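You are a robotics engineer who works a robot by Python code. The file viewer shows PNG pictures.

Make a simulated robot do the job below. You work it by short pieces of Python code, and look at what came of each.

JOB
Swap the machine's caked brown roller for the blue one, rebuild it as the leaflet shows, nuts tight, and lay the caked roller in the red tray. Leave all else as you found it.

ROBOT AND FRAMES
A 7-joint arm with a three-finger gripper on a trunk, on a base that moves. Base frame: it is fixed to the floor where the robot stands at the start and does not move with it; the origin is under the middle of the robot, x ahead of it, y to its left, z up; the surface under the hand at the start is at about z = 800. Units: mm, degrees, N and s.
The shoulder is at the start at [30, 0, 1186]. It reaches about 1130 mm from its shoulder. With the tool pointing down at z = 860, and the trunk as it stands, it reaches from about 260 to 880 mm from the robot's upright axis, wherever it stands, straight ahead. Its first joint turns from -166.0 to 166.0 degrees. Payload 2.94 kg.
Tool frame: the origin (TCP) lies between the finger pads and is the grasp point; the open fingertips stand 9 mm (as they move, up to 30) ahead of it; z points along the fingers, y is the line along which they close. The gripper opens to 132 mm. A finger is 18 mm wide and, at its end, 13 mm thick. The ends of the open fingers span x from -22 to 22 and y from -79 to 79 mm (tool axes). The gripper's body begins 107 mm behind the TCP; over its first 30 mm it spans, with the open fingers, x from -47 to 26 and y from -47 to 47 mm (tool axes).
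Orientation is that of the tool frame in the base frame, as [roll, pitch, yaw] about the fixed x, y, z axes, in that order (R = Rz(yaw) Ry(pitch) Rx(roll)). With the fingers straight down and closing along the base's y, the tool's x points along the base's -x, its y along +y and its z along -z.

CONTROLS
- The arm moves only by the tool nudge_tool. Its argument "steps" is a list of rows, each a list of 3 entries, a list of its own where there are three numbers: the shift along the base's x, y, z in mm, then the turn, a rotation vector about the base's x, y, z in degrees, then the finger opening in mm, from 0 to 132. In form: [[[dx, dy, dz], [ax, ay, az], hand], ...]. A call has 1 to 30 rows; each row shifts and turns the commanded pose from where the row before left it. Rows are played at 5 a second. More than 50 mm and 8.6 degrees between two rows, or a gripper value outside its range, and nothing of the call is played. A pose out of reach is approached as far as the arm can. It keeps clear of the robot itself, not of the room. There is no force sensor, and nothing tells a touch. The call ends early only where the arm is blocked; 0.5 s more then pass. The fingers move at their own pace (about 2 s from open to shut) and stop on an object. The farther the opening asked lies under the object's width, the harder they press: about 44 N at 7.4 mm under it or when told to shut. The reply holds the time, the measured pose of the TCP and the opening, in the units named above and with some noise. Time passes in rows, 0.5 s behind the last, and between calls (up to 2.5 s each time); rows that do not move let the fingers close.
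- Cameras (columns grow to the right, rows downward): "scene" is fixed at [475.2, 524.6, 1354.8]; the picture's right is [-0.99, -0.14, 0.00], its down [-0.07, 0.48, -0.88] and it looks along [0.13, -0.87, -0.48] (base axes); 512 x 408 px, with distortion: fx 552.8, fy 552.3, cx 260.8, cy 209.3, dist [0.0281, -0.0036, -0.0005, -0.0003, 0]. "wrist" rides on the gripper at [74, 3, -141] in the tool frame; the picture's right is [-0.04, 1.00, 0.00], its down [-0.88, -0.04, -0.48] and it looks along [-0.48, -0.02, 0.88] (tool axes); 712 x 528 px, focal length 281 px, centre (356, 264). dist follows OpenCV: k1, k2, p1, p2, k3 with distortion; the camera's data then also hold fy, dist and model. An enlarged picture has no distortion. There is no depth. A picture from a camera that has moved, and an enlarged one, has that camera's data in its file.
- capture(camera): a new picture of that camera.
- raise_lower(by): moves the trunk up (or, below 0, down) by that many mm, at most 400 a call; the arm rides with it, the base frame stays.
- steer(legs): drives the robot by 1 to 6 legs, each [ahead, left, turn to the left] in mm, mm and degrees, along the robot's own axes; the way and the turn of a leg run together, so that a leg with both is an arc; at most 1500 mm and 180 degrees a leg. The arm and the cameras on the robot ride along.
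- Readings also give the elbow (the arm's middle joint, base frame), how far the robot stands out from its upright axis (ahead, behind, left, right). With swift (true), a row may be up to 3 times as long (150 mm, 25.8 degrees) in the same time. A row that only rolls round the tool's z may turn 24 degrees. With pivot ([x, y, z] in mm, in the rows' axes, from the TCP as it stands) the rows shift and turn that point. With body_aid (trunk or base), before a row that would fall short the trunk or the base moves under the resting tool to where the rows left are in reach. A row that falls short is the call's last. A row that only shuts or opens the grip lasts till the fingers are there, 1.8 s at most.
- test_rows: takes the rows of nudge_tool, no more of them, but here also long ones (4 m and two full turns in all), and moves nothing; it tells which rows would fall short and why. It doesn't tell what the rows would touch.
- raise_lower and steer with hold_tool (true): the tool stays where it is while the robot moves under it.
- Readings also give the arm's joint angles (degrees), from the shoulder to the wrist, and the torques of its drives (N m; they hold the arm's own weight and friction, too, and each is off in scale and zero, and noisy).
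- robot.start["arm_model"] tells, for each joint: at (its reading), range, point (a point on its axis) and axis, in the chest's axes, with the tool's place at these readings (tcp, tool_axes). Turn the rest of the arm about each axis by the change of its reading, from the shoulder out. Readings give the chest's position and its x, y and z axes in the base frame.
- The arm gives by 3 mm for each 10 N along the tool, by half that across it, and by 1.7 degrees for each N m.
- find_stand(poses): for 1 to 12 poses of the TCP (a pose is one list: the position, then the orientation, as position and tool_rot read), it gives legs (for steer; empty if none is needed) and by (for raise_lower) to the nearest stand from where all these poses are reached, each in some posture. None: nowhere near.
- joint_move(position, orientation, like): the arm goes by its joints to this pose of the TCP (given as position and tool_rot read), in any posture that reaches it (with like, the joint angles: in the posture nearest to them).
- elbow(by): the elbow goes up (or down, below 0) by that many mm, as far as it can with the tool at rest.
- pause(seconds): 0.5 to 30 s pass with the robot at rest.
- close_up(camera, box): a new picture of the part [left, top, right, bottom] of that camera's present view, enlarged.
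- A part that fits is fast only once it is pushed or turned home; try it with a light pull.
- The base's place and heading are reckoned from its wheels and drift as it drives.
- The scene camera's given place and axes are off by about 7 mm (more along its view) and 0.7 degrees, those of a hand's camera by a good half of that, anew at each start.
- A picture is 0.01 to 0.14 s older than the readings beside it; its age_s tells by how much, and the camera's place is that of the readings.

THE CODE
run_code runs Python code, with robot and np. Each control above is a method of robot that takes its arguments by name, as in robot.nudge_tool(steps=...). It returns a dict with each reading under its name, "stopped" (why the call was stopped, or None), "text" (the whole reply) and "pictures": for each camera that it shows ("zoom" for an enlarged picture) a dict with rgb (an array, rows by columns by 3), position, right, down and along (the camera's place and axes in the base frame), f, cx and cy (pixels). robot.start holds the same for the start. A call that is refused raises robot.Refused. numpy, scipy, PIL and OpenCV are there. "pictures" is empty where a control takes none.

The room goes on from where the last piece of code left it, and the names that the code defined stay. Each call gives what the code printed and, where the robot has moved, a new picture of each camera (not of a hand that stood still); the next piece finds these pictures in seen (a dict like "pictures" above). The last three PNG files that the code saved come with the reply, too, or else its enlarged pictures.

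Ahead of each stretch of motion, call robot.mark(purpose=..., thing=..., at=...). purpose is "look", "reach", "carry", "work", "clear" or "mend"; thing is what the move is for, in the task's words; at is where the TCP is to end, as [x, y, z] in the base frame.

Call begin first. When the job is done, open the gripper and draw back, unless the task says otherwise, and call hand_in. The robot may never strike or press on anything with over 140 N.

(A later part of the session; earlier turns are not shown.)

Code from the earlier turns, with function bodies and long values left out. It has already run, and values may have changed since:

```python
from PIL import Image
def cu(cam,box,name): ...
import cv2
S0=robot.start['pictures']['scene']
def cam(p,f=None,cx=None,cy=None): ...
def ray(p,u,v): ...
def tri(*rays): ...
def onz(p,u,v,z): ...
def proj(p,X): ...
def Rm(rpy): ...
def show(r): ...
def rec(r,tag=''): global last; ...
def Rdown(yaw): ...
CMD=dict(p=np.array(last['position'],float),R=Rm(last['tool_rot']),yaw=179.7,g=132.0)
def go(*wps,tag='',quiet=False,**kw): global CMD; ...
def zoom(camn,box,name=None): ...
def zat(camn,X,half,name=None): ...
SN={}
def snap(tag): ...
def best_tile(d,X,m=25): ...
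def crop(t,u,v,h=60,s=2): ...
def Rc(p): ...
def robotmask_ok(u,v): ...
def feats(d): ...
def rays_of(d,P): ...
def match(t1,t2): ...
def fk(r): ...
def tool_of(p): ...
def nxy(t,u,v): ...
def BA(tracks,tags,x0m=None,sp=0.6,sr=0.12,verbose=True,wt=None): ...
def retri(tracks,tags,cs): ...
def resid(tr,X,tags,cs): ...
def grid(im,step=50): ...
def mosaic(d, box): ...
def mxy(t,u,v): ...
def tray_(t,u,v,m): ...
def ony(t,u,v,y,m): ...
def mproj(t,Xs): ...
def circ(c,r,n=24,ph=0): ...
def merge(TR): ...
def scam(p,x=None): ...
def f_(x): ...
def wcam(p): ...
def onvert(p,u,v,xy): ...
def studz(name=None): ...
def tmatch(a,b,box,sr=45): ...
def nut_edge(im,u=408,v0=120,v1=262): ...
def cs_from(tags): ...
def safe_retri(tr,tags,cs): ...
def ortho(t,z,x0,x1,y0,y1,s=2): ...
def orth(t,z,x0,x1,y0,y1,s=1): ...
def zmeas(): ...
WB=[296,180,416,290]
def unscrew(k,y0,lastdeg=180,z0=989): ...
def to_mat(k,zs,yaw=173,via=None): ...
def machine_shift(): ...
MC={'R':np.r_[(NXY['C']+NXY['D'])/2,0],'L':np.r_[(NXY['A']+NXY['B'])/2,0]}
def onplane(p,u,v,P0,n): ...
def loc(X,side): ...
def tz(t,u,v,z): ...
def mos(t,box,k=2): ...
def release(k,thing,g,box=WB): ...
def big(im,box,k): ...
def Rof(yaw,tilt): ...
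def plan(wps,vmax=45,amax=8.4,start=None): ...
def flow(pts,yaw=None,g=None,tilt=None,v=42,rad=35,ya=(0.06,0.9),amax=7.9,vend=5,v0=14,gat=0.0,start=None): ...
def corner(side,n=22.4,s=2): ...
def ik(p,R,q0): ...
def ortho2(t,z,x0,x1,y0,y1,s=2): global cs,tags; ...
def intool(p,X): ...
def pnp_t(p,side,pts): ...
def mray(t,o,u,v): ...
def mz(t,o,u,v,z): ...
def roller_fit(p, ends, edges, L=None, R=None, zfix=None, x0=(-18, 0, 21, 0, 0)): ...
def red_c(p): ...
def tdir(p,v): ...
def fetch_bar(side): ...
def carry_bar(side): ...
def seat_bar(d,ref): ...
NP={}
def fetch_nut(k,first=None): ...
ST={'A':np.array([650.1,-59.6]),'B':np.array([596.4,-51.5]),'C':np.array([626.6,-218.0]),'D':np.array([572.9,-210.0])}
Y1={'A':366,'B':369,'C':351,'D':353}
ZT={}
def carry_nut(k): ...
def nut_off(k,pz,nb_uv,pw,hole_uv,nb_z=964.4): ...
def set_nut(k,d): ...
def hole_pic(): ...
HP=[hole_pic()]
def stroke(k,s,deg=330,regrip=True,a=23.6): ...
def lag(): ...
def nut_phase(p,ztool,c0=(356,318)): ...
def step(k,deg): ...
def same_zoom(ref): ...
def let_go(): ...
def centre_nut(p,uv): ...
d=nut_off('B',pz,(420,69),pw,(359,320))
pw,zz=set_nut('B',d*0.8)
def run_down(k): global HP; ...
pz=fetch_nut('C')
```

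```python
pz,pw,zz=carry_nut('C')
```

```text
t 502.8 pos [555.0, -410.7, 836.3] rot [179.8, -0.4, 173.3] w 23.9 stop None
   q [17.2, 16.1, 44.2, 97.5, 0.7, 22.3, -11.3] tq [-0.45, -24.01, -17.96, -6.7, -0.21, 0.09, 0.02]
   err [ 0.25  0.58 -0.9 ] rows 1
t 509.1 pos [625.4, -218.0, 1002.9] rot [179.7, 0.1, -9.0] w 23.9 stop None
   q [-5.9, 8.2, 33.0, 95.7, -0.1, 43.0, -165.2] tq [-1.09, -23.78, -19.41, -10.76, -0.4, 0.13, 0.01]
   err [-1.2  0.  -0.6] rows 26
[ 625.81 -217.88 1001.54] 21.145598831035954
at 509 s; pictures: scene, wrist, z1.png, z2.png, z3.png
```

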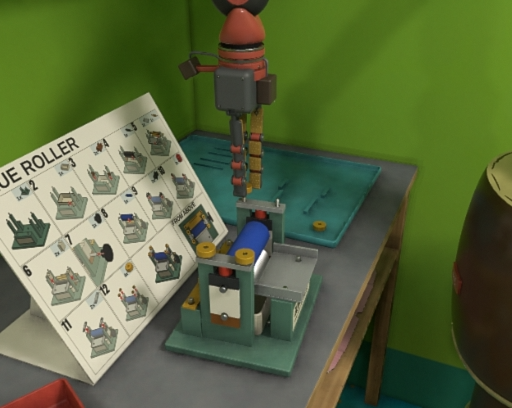

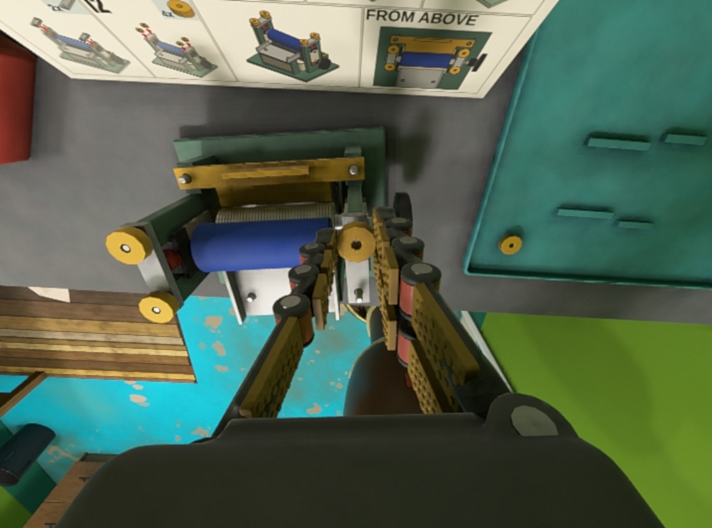

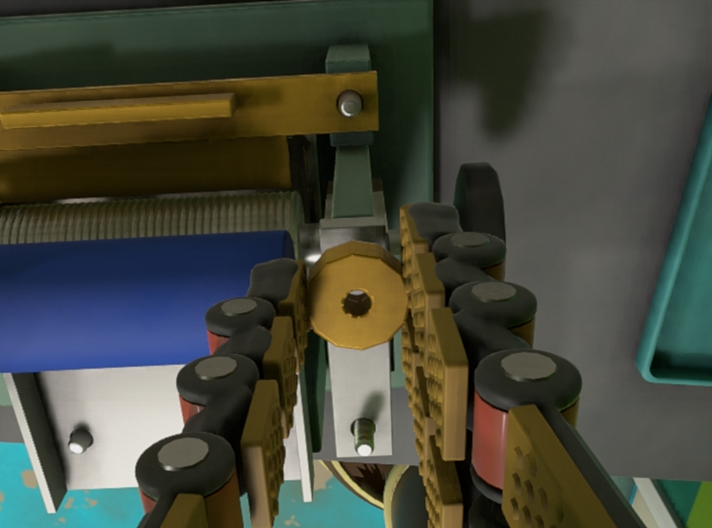

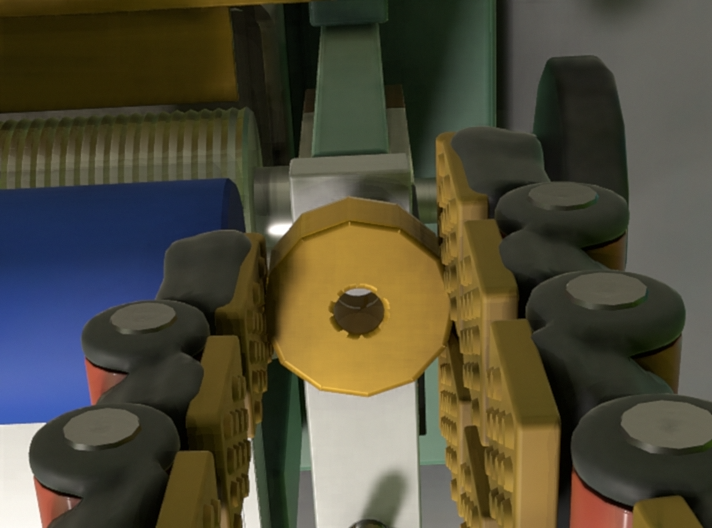

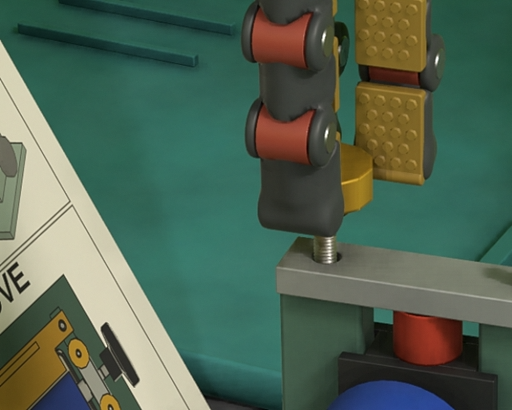

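```python
ZT['C']=21.5
_z=zmeas
zmeas=lambda: np.r_[_z()[:2],1002.7]
d=nut_off('C',pz,(365,450),pw,(359,311))
zmeas=_z
assert np.linalg.norm(d)<2
pw,zz=set_nut('C',d*0.8)
```

```text
stud [ 625.51 -218.13  961.89] nut [ 626.95 -218.83  978.69] offset [-1.43  0.7   0.  ]
t 510.1 pos [624.6, -218.0, 991.9] rot [179.6, 0.0, -9.0] w 23.9 stop None
   q [-6.1, 8.6, 33.6, 95.8, -0.4, 41.7, -164.8] tq [-1.37, -20.74, -15.9, -7.99, -0.06, 0.59, 0.01]
   err [-0.85 -0.56  0.3 ] rows 4
[ 625.18 -217.39  992.43] 992.0999999999999
at 510 s; pictures: scene, wrist, z2.png, z3.png
```

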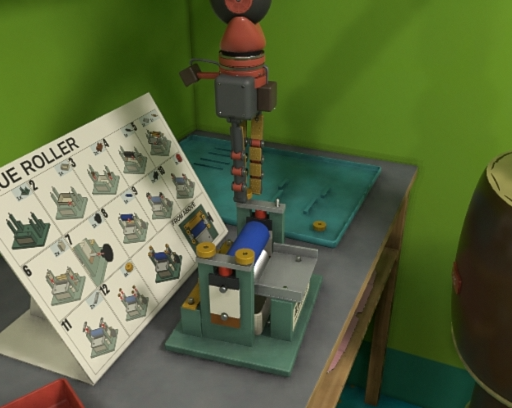

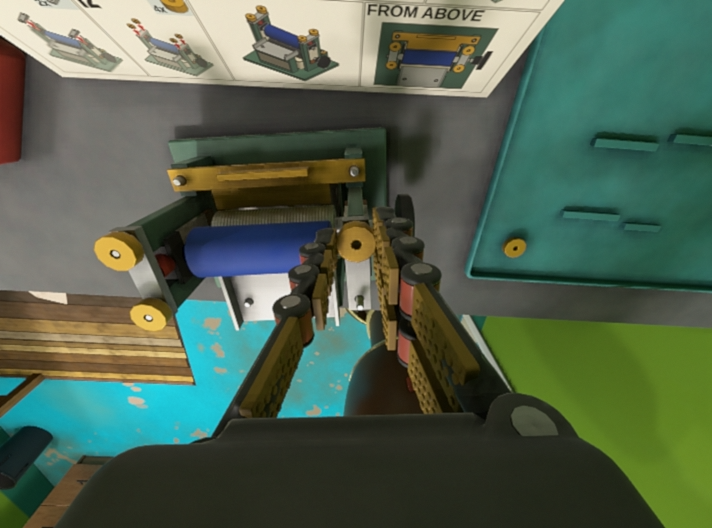

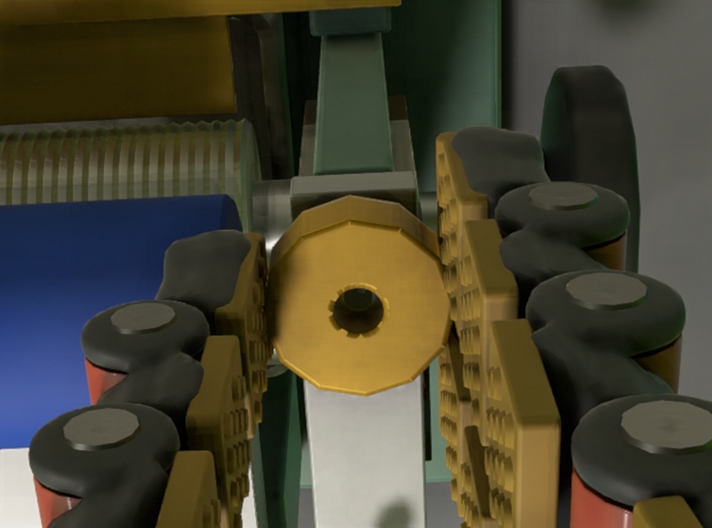

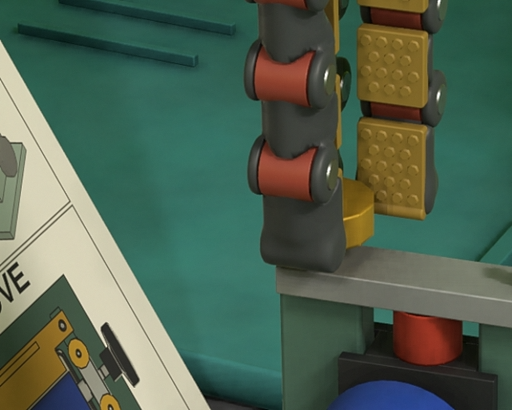

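```python
def stroke(k,s,deg=330,regrip=True,a=23.6):
    xy=ST[k]+[0.2,0];ztop=965.8+4.8-1.08*s;zg=ztop+22.4
    w=[dict(g=33),dict(p=[*xy,zg],yaw=Y1[k],a=23.6),dict(g=15)] if regrip else []
    w+=[dict(p=[*xy,zg-1.08*deg/330-(1.3 if s==0 else 0.5)],yaw=Y1[k]-deg,a=a)]
    r=go(*w,quiet=True);print(s,zmeas(),'cmd',round(CMD['p'][2],1),r['gripper_width'],r['joint torques'],r['tool_rot'][2],r['joint angles'][6])
    HP.append(hole_pic())
    if not 22<r['gripper_width']<26.5: raise RuntimeError('grip')
run_down('C')
```

```text
0 [ 624.79 -216.98  991.68] cmd 990.6 23.9 [-2.77, -20.91, -17.36, -10.22, 0.17, -0.82, 0.07] 21.5 164.5
1 [ 626.1  -217.79  988.64] cmd 990.3 23.9 [-2.54, -22.85, -18.5, -10.32, 0.28, -0.15, 0.07] 21.2 164.7
2 [ 626.28 -217.57  987.33] cmd 989.3 23.9 [-0.42, -23.1, -18.56, -10.23, -0.07, -0.25, -0.06] 21.2 164.4
3 [ 626.24 -216.83  987.64] cmd 988.2 23.9 [-2.0, -21.57, -19.03, -11.1, 0.3, 0.16, 0.17] 20.7 164.7
4 [ 625.63 -217.75  986.71] cmd 987.5 23.9 [-1.55, -22.65, -19.1, -10.34, 0.64, -0.33, 0.31] 139.6 46.5
phase 23.1 lag 0.5999999999999943
251 tq 0.38 lag 0.8 w 23.9 phase 22.6 0.94 world 18.2
290 tq 0.47 lag 1.2 w 24.3 phase 20.2 0.9 world 12.0
329 tq 0.25 lag 0.6 w 23.8 phase 3.8 0.7 world 18.8
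[(array([-0.  ,  0.02], dtype=float32), 0.9854548573493958), (array([ 0.06, -0.02], dtype=float32), 0.9927824139595032), (array([-0.  , -0.01], dtype=float32), 0.979806661605835)]
at 547 s; pictures: scene, wrist, z1.png, z2.png
```

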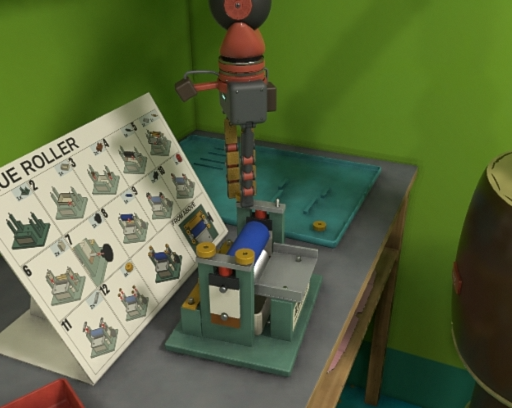

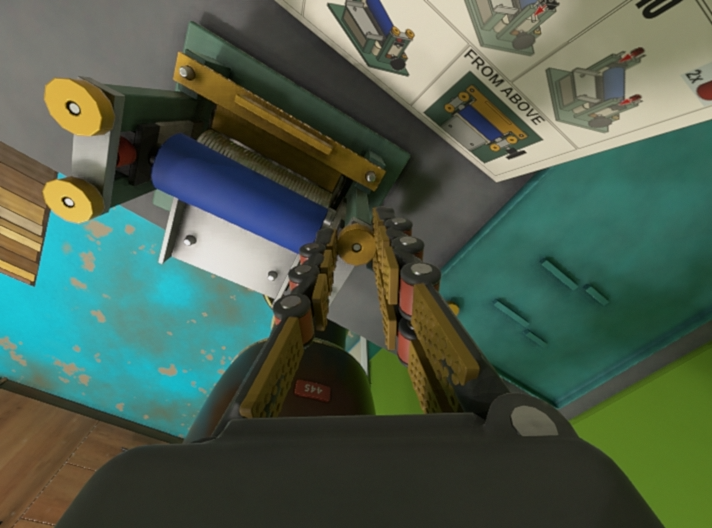

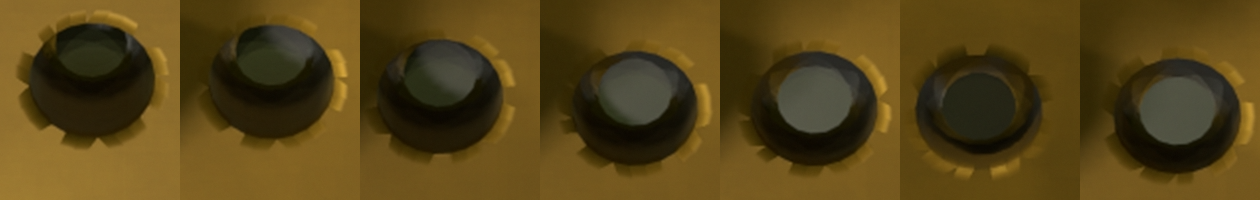

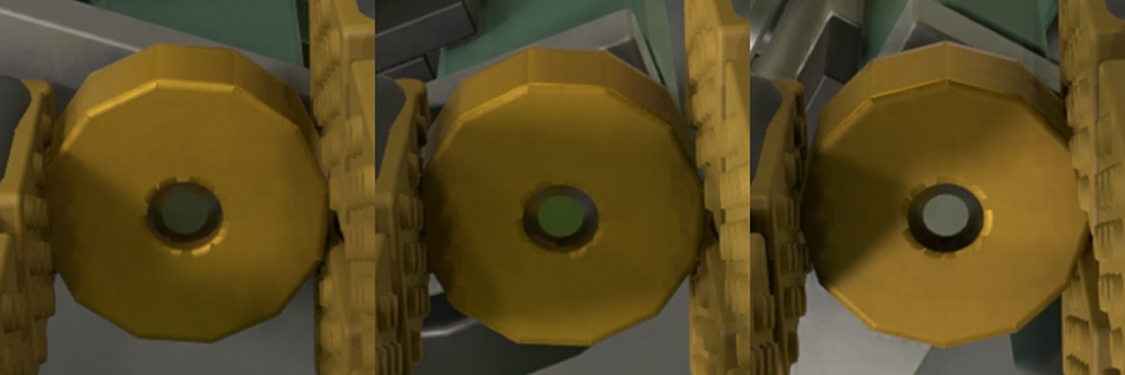

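```python
let_go()
NP['D']=NP['D']+[0.4,-0.7,0.3]
pz=fetch_nut('D')
zr=zat('scene',MC['R']+[0,0,945],42,'z2.png')
```

```text
t 554.2 pos [510.0, -401.9, 835.7] rot [-180.0, -0.3, 172.9] w 35.7 stop None
   q [17.6, 11.0, 46.6, 103.5, 0.1, 19.0, -10.9] tq [-0.84, -20.56, -16.21, -6.59, -0.33, 0.09, 0.02]
   err [-0.73 -0.25 -1.8 ] rows 25
[ 509.87 -401.5   835.57]
at 554 s; pictures: scene, wrist, z1.png, z2.png
```

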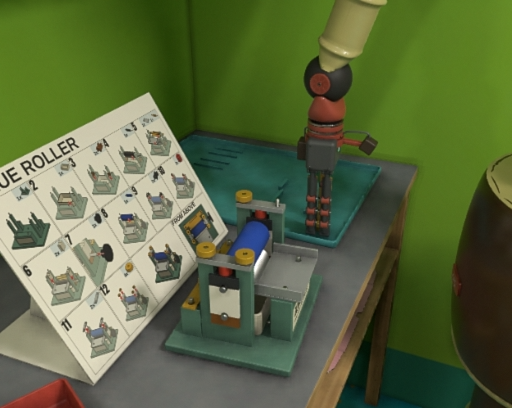

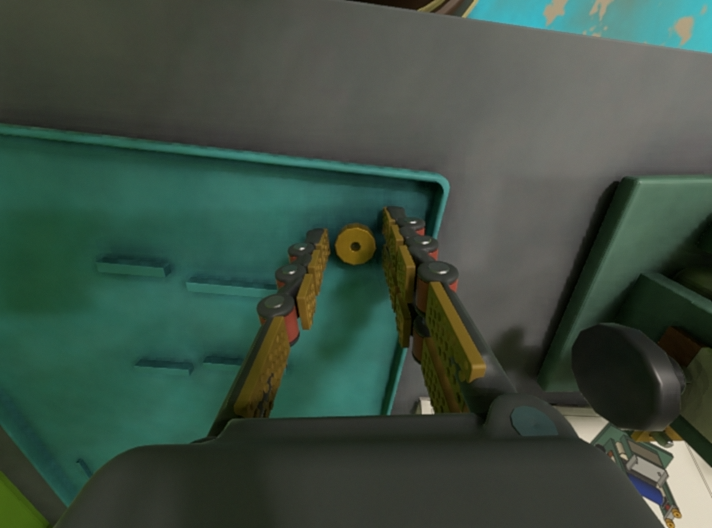

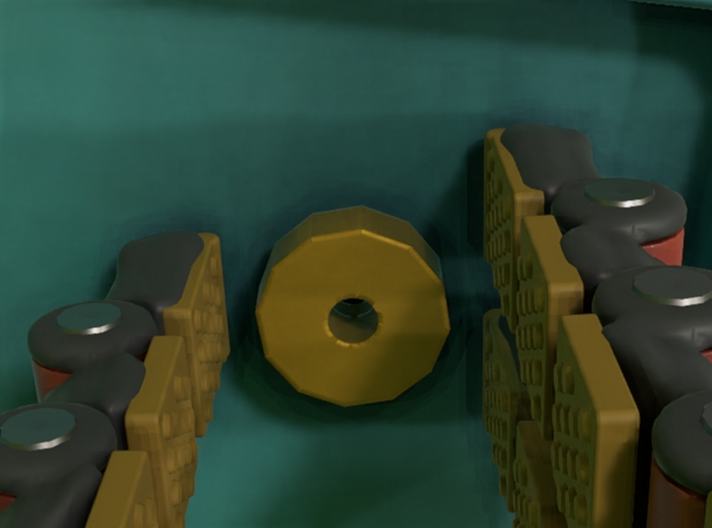

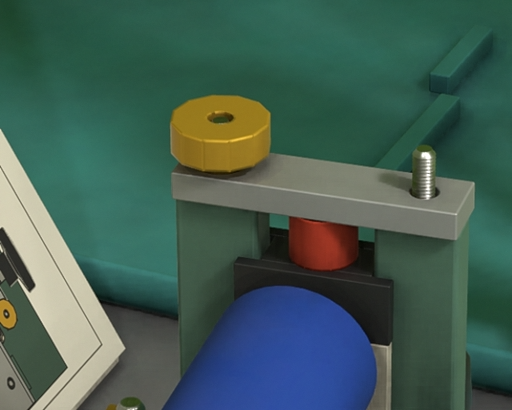

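```python
CMD['p']=CMD['p']+[-0.6,0,-1.5]
pz,pw,zz=carry_nut('D')
```

```text
t 555.4 pos [510.5, -399.8, 836.3] rot [179.9, -0.3, 172.9] w 23.9 stop None
   q [17.6, 11.0, 46.5, 103.5, 0.2, 19.1, -11.0] tq [0.35, -20.56, -16.27, -5.89, -0.34, 0.09, 0.05]
   err [0.37 1.85 0.3 ] rows 1
t 561.6 pos [572.7, -208.9, 1004.4] rot [179.8, 0.1, -7.0] w 23.9 stop None
   q [-7.6, 1.5, 34.4, 103.3, -0.2, 40.7, -165.4] tq [-0.92, -19.91, -18.11, -10.93, -0.4, 0.0, 0.07]
   err [-0.2  1.1  0.9] rows 26
[ 573.4  -209.46 1003.52] 20.97439035988782
at 562 s; pictures: scene, wrist, z1.png, z2.png, z3.png
```

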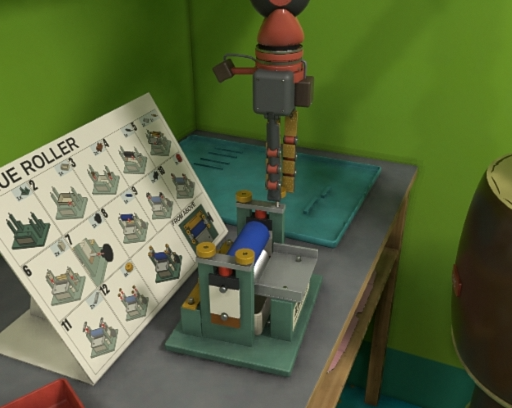

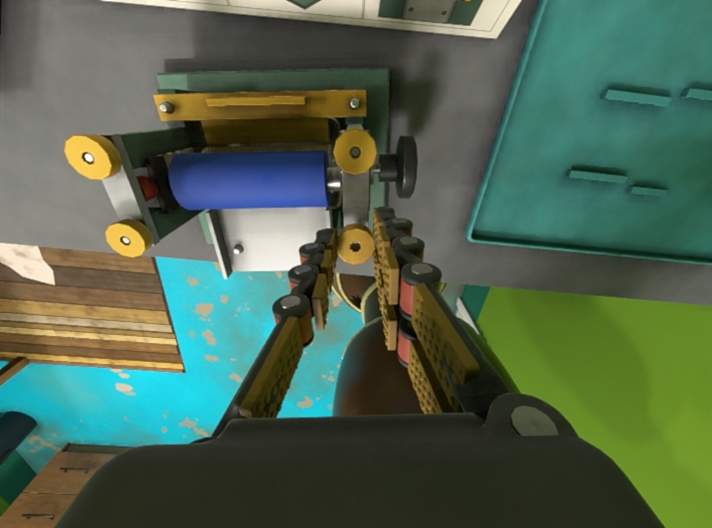

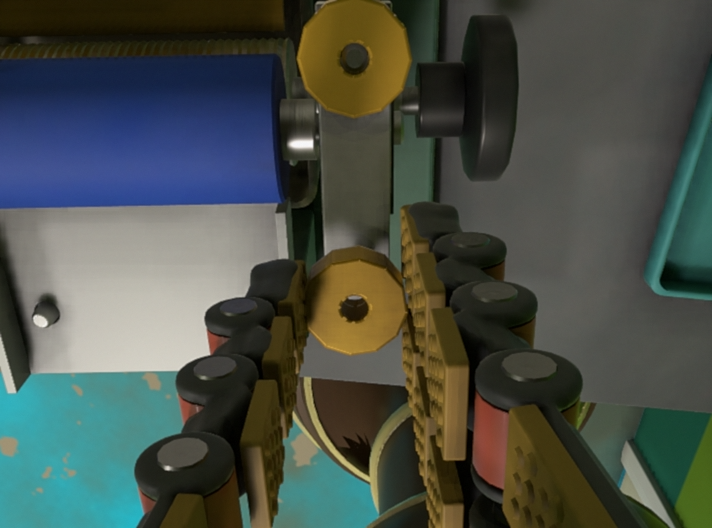

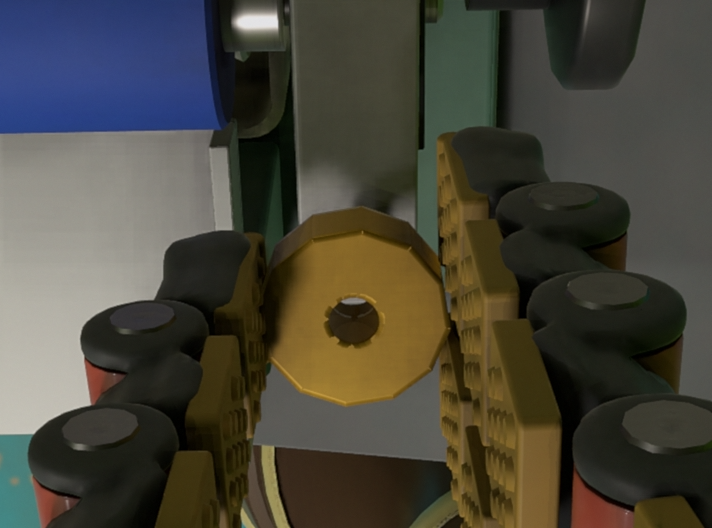

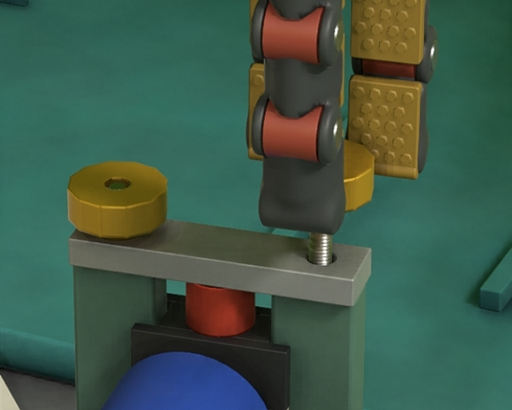

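```python
ZT['D']=20.8
d=nut_off('D',pz,(354,57),pw,(354,321))
assert np.linalg.norm(d)<2
pw,zz=set_nut('D',d*0.8)
```

```text
stud [ 573.88 -211.13  963.52] nut [ 573.83 -210.26  981.85] offset [ 0.05 -0.88  0.  ]
t 562.8 pos [572.8, -209.5, 992.7] rot [179.8, 0.0, -7.1] w 23.9 stop None
   q [-7.4, 2.1, 35.1, 103.4, -0.2, 39.1, -165.4] tq [1.13, -18.2, -15.54, -7.92, -0.36, 0.81, 0.01]
   err [-0.14  1.2   1.8 ] rows 4
[ 573.02 -209.3   992.49] 991.3999999999999
at 563 s; pictures: scene, wrist, z2.png, z3.png
```

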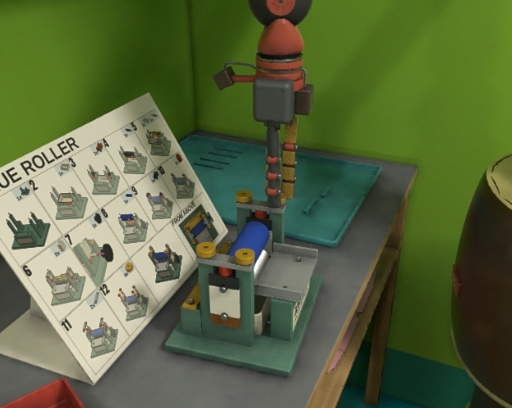

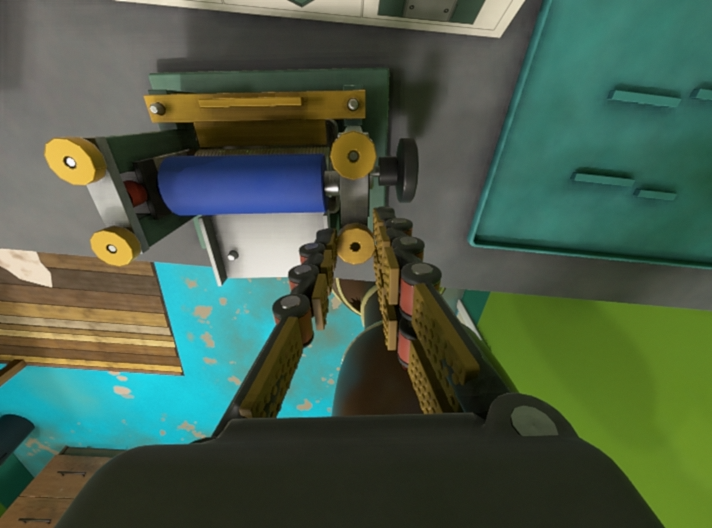

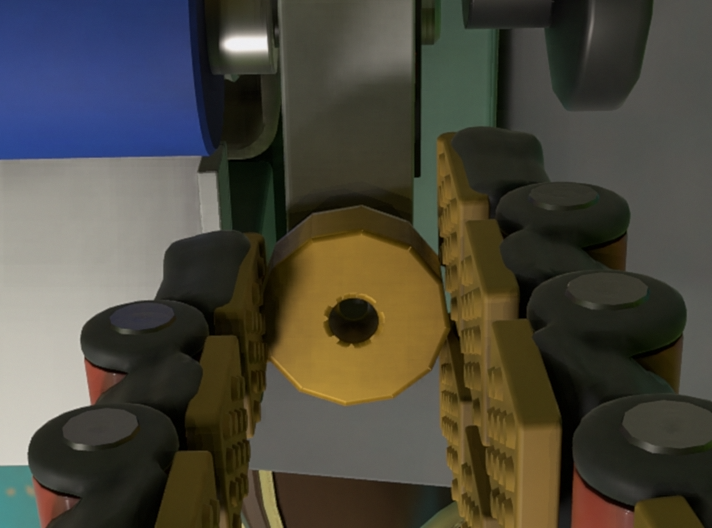

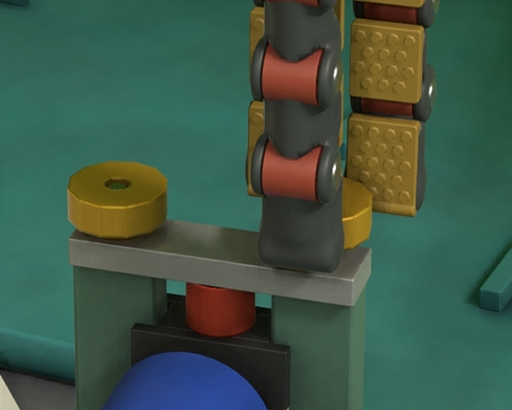

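```python
ST['D']=np.array([572.8,-210.4])
run_down('D')
```

```text
0 [ 573.09 -209.5   991.06] cmd 990.6 23.9 [0.29, -18.63, -16.47, -7.93, -0.36, 0.88, 0.06] 23.0 163.9
1 [ 572.29 -209.53  990.83] cmd 990.3 24.4 [-0.41, -20.34, -19.58, -11.75, -0.61, -0.55, 0.06] 23.2 163.9
2 [ 573.26 -209.32  989.77] cmd 989.3 24.4 [0.36, -19.13, -19.1, -11.87, -0.79, -0.89, -0.18] 23.0 164.1
3 [ 573.18 -210.58  988.33] cmd 988.2 23.9 [-0.37, -19.81, -18.8, -10.86, -0.54, 0.08, -0.02] 23.0 163.6
4 [ 571.45 -210.28  987.5 ] cmd 987.5 23.9 [-1.33, -19.44, -18.78, -12.03, 0.34, -1.14, 0.25] 141.5 45.8
phase 7.2 lag 0.5
251 tq 0.35 lag 0.7 w 23.9 phase 18.6 0.71 world 24.1
290 tq 0.33 lag 0.4 w 23.9 phase 22.7 0.85 world 10.7
329 tq 0.63 lag 1.0 w 24.4 phase 17.9 0.71 world 7.1
[(array([0.01, 0.  ], dtype=float32), 0.986595869064331), (array([ 0.07, -0.04], dtype=float32), 0.9923931360244751), (array([-0.01, -0.02], dtype=float32), 0.9805616140365601)]
at 601 s; pictures: scene, wrist, z1.png, z2.png
```

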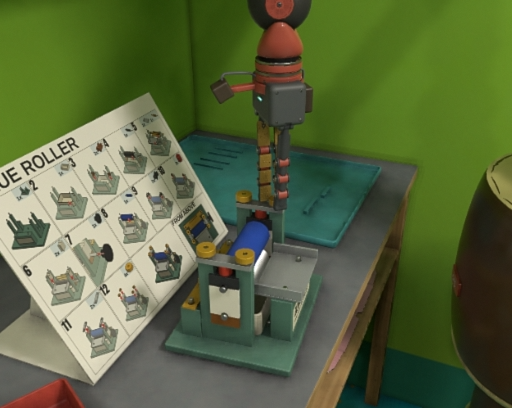

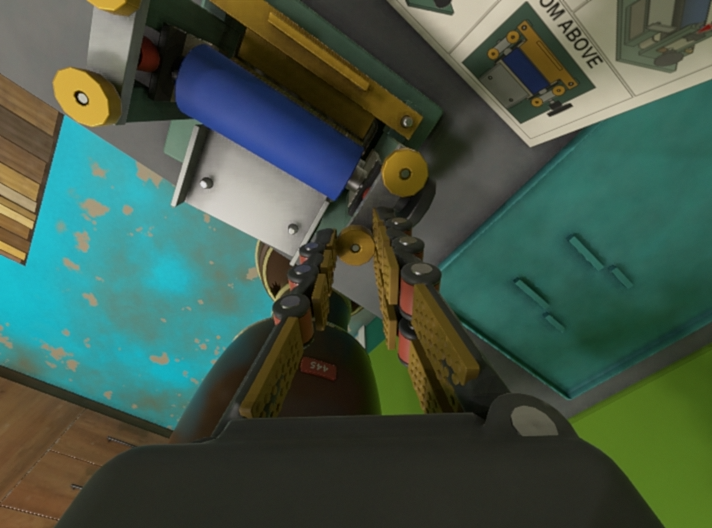

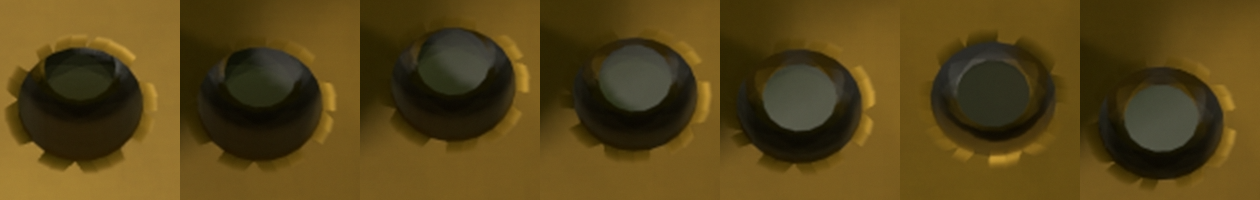

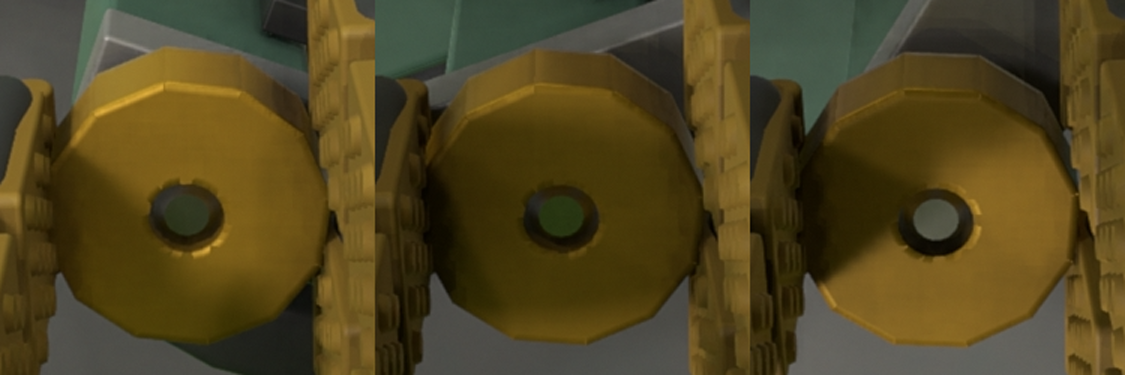

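```python
robot.mark(purpose='clear',thing='nut',at=[490,-210,1075])
go(dict(g=35),*flow([[*CMD['p'][:2],1055],[490,-210,1075]],g=132,gat=0.4,vend=10,v=30,start=dict(CMD,g=35)),dict(n=2))
for k,tag in(('A','c1'),('B','f0'),('C','a4'),('D','a3')):
    pass
r1=SN['c1']['sg'];n1=same_zoom(r1)
r2=SN['a6']['sg'];n2=same_zoom(r2)
for k,ref,now in(('A',r1,n1),('C',r2,n2)):
    u,v=proj(scam(ref),[*ST[k],965.8]).astype(int);print(k,tmatch(ref['rgb'],now,(u-20,v-13,u+20,v+13),sr=8))
full=robot.capture(camera='scene')['pictures']['scene']['rgb']
for k in 'ABCD':
    u,v=np.round(proj(scam(S0),[*ST[k],962])).astype(int);print(k,'vs start',tmatch(S0['rgb'],full,(u-10,v-8,u+10,v+7),sr=4))
print('leaflet',tmatch(S0['rgb'],full,(60,150,180,330),sr=8),'tray',tmatch(S0['rgb'],full,(35,370,90,398),sr=8),'mat',tmatch(S0['rgb'],full,(320,225,360,250),sr=8),machine_shift())
a=zoom('scene',[150,170,340,385],'z1.png')
b=zoom('scene',[180,235,275,340]);c_=zoom('scene',[215,180,300,260]);Image.fromarray(np.hstack([b['rgb'],c_['rgb']])).save('z2.png')
zoom('wrist',[150,0,460,230],'z3.png');
```

```text
t 603.6 pos [488.2, -208.2, 1074.6] rot [-179.8, -0.1, 23.9] w 132.2 stop None
   q [-9.0, -12.8, 31.2, 114.8, 0.3, 46.5, 164.7] tq [-0.71, -12.99, -15.8, -11.36, -0.4, 0.04, 0.05]
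   err [-1.8  1.8 -0.4] rows 9
A (array([0.63, 0.97]), 0.9352115392684937)
C (array([0.28, 0.73]), 0.7773637771606445)
A vs start (array([0.16, 0.03]), 0.953363835811615)
B vs start (array([-0.18,  0.13]), 0.9499658346176147)
C vs start (array([0.21, 0.05]), 0.8733422756195068)
D vs start (array([-0.  ,  0.09]), 0.8895334601402283)
leaflet (array([-0.01, -0.  ], dtype=float32), 0.9894378781318665) tray (array([-0.04, -0.01], dtype=float32), 0.9987326264381409) mat (array([ 0.02, -0.07], dtype=float32), 0.8367052674293518) [(array([0.01, 0.01], dtype=float32), 0.9887175559997559), (array([ 0.09, -0.05], dtype=float32), 0.9926124215126038), (array([-0.  , -0.02], dtype=float32), 0.9810230135917664)]
at 604 s; pictures: scene, wrist, z1.png, z2.png, z3.png
```

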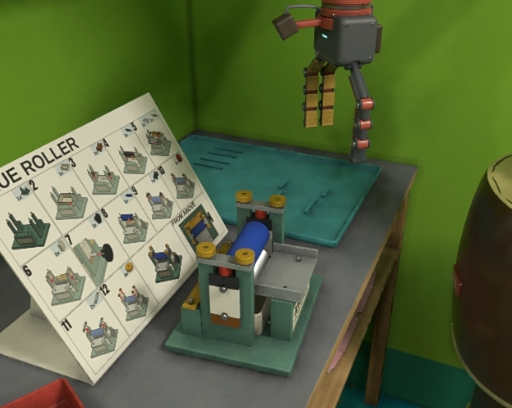

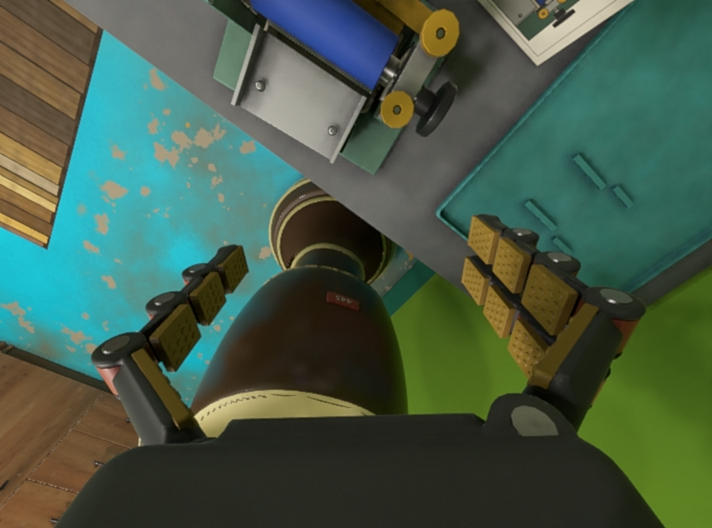

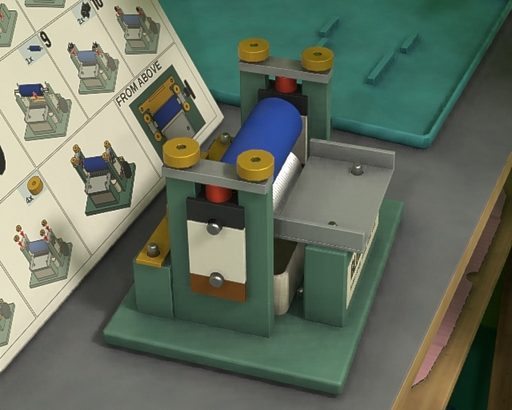

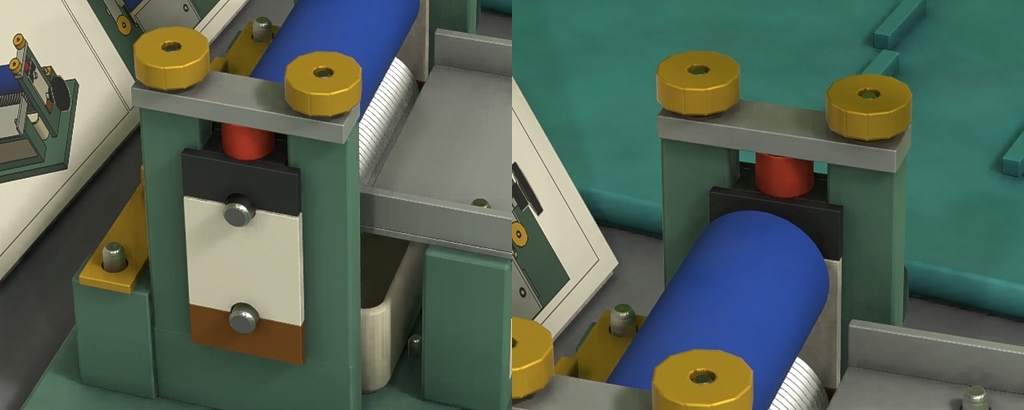

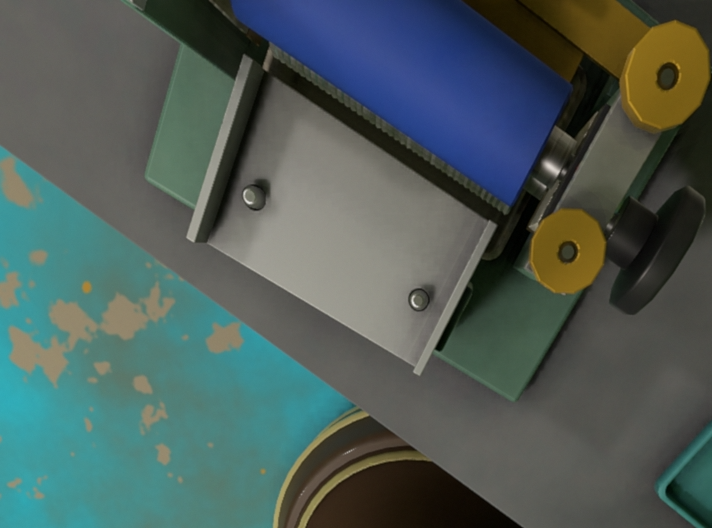

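Request:
hand_in()

```text
Handed in.
```

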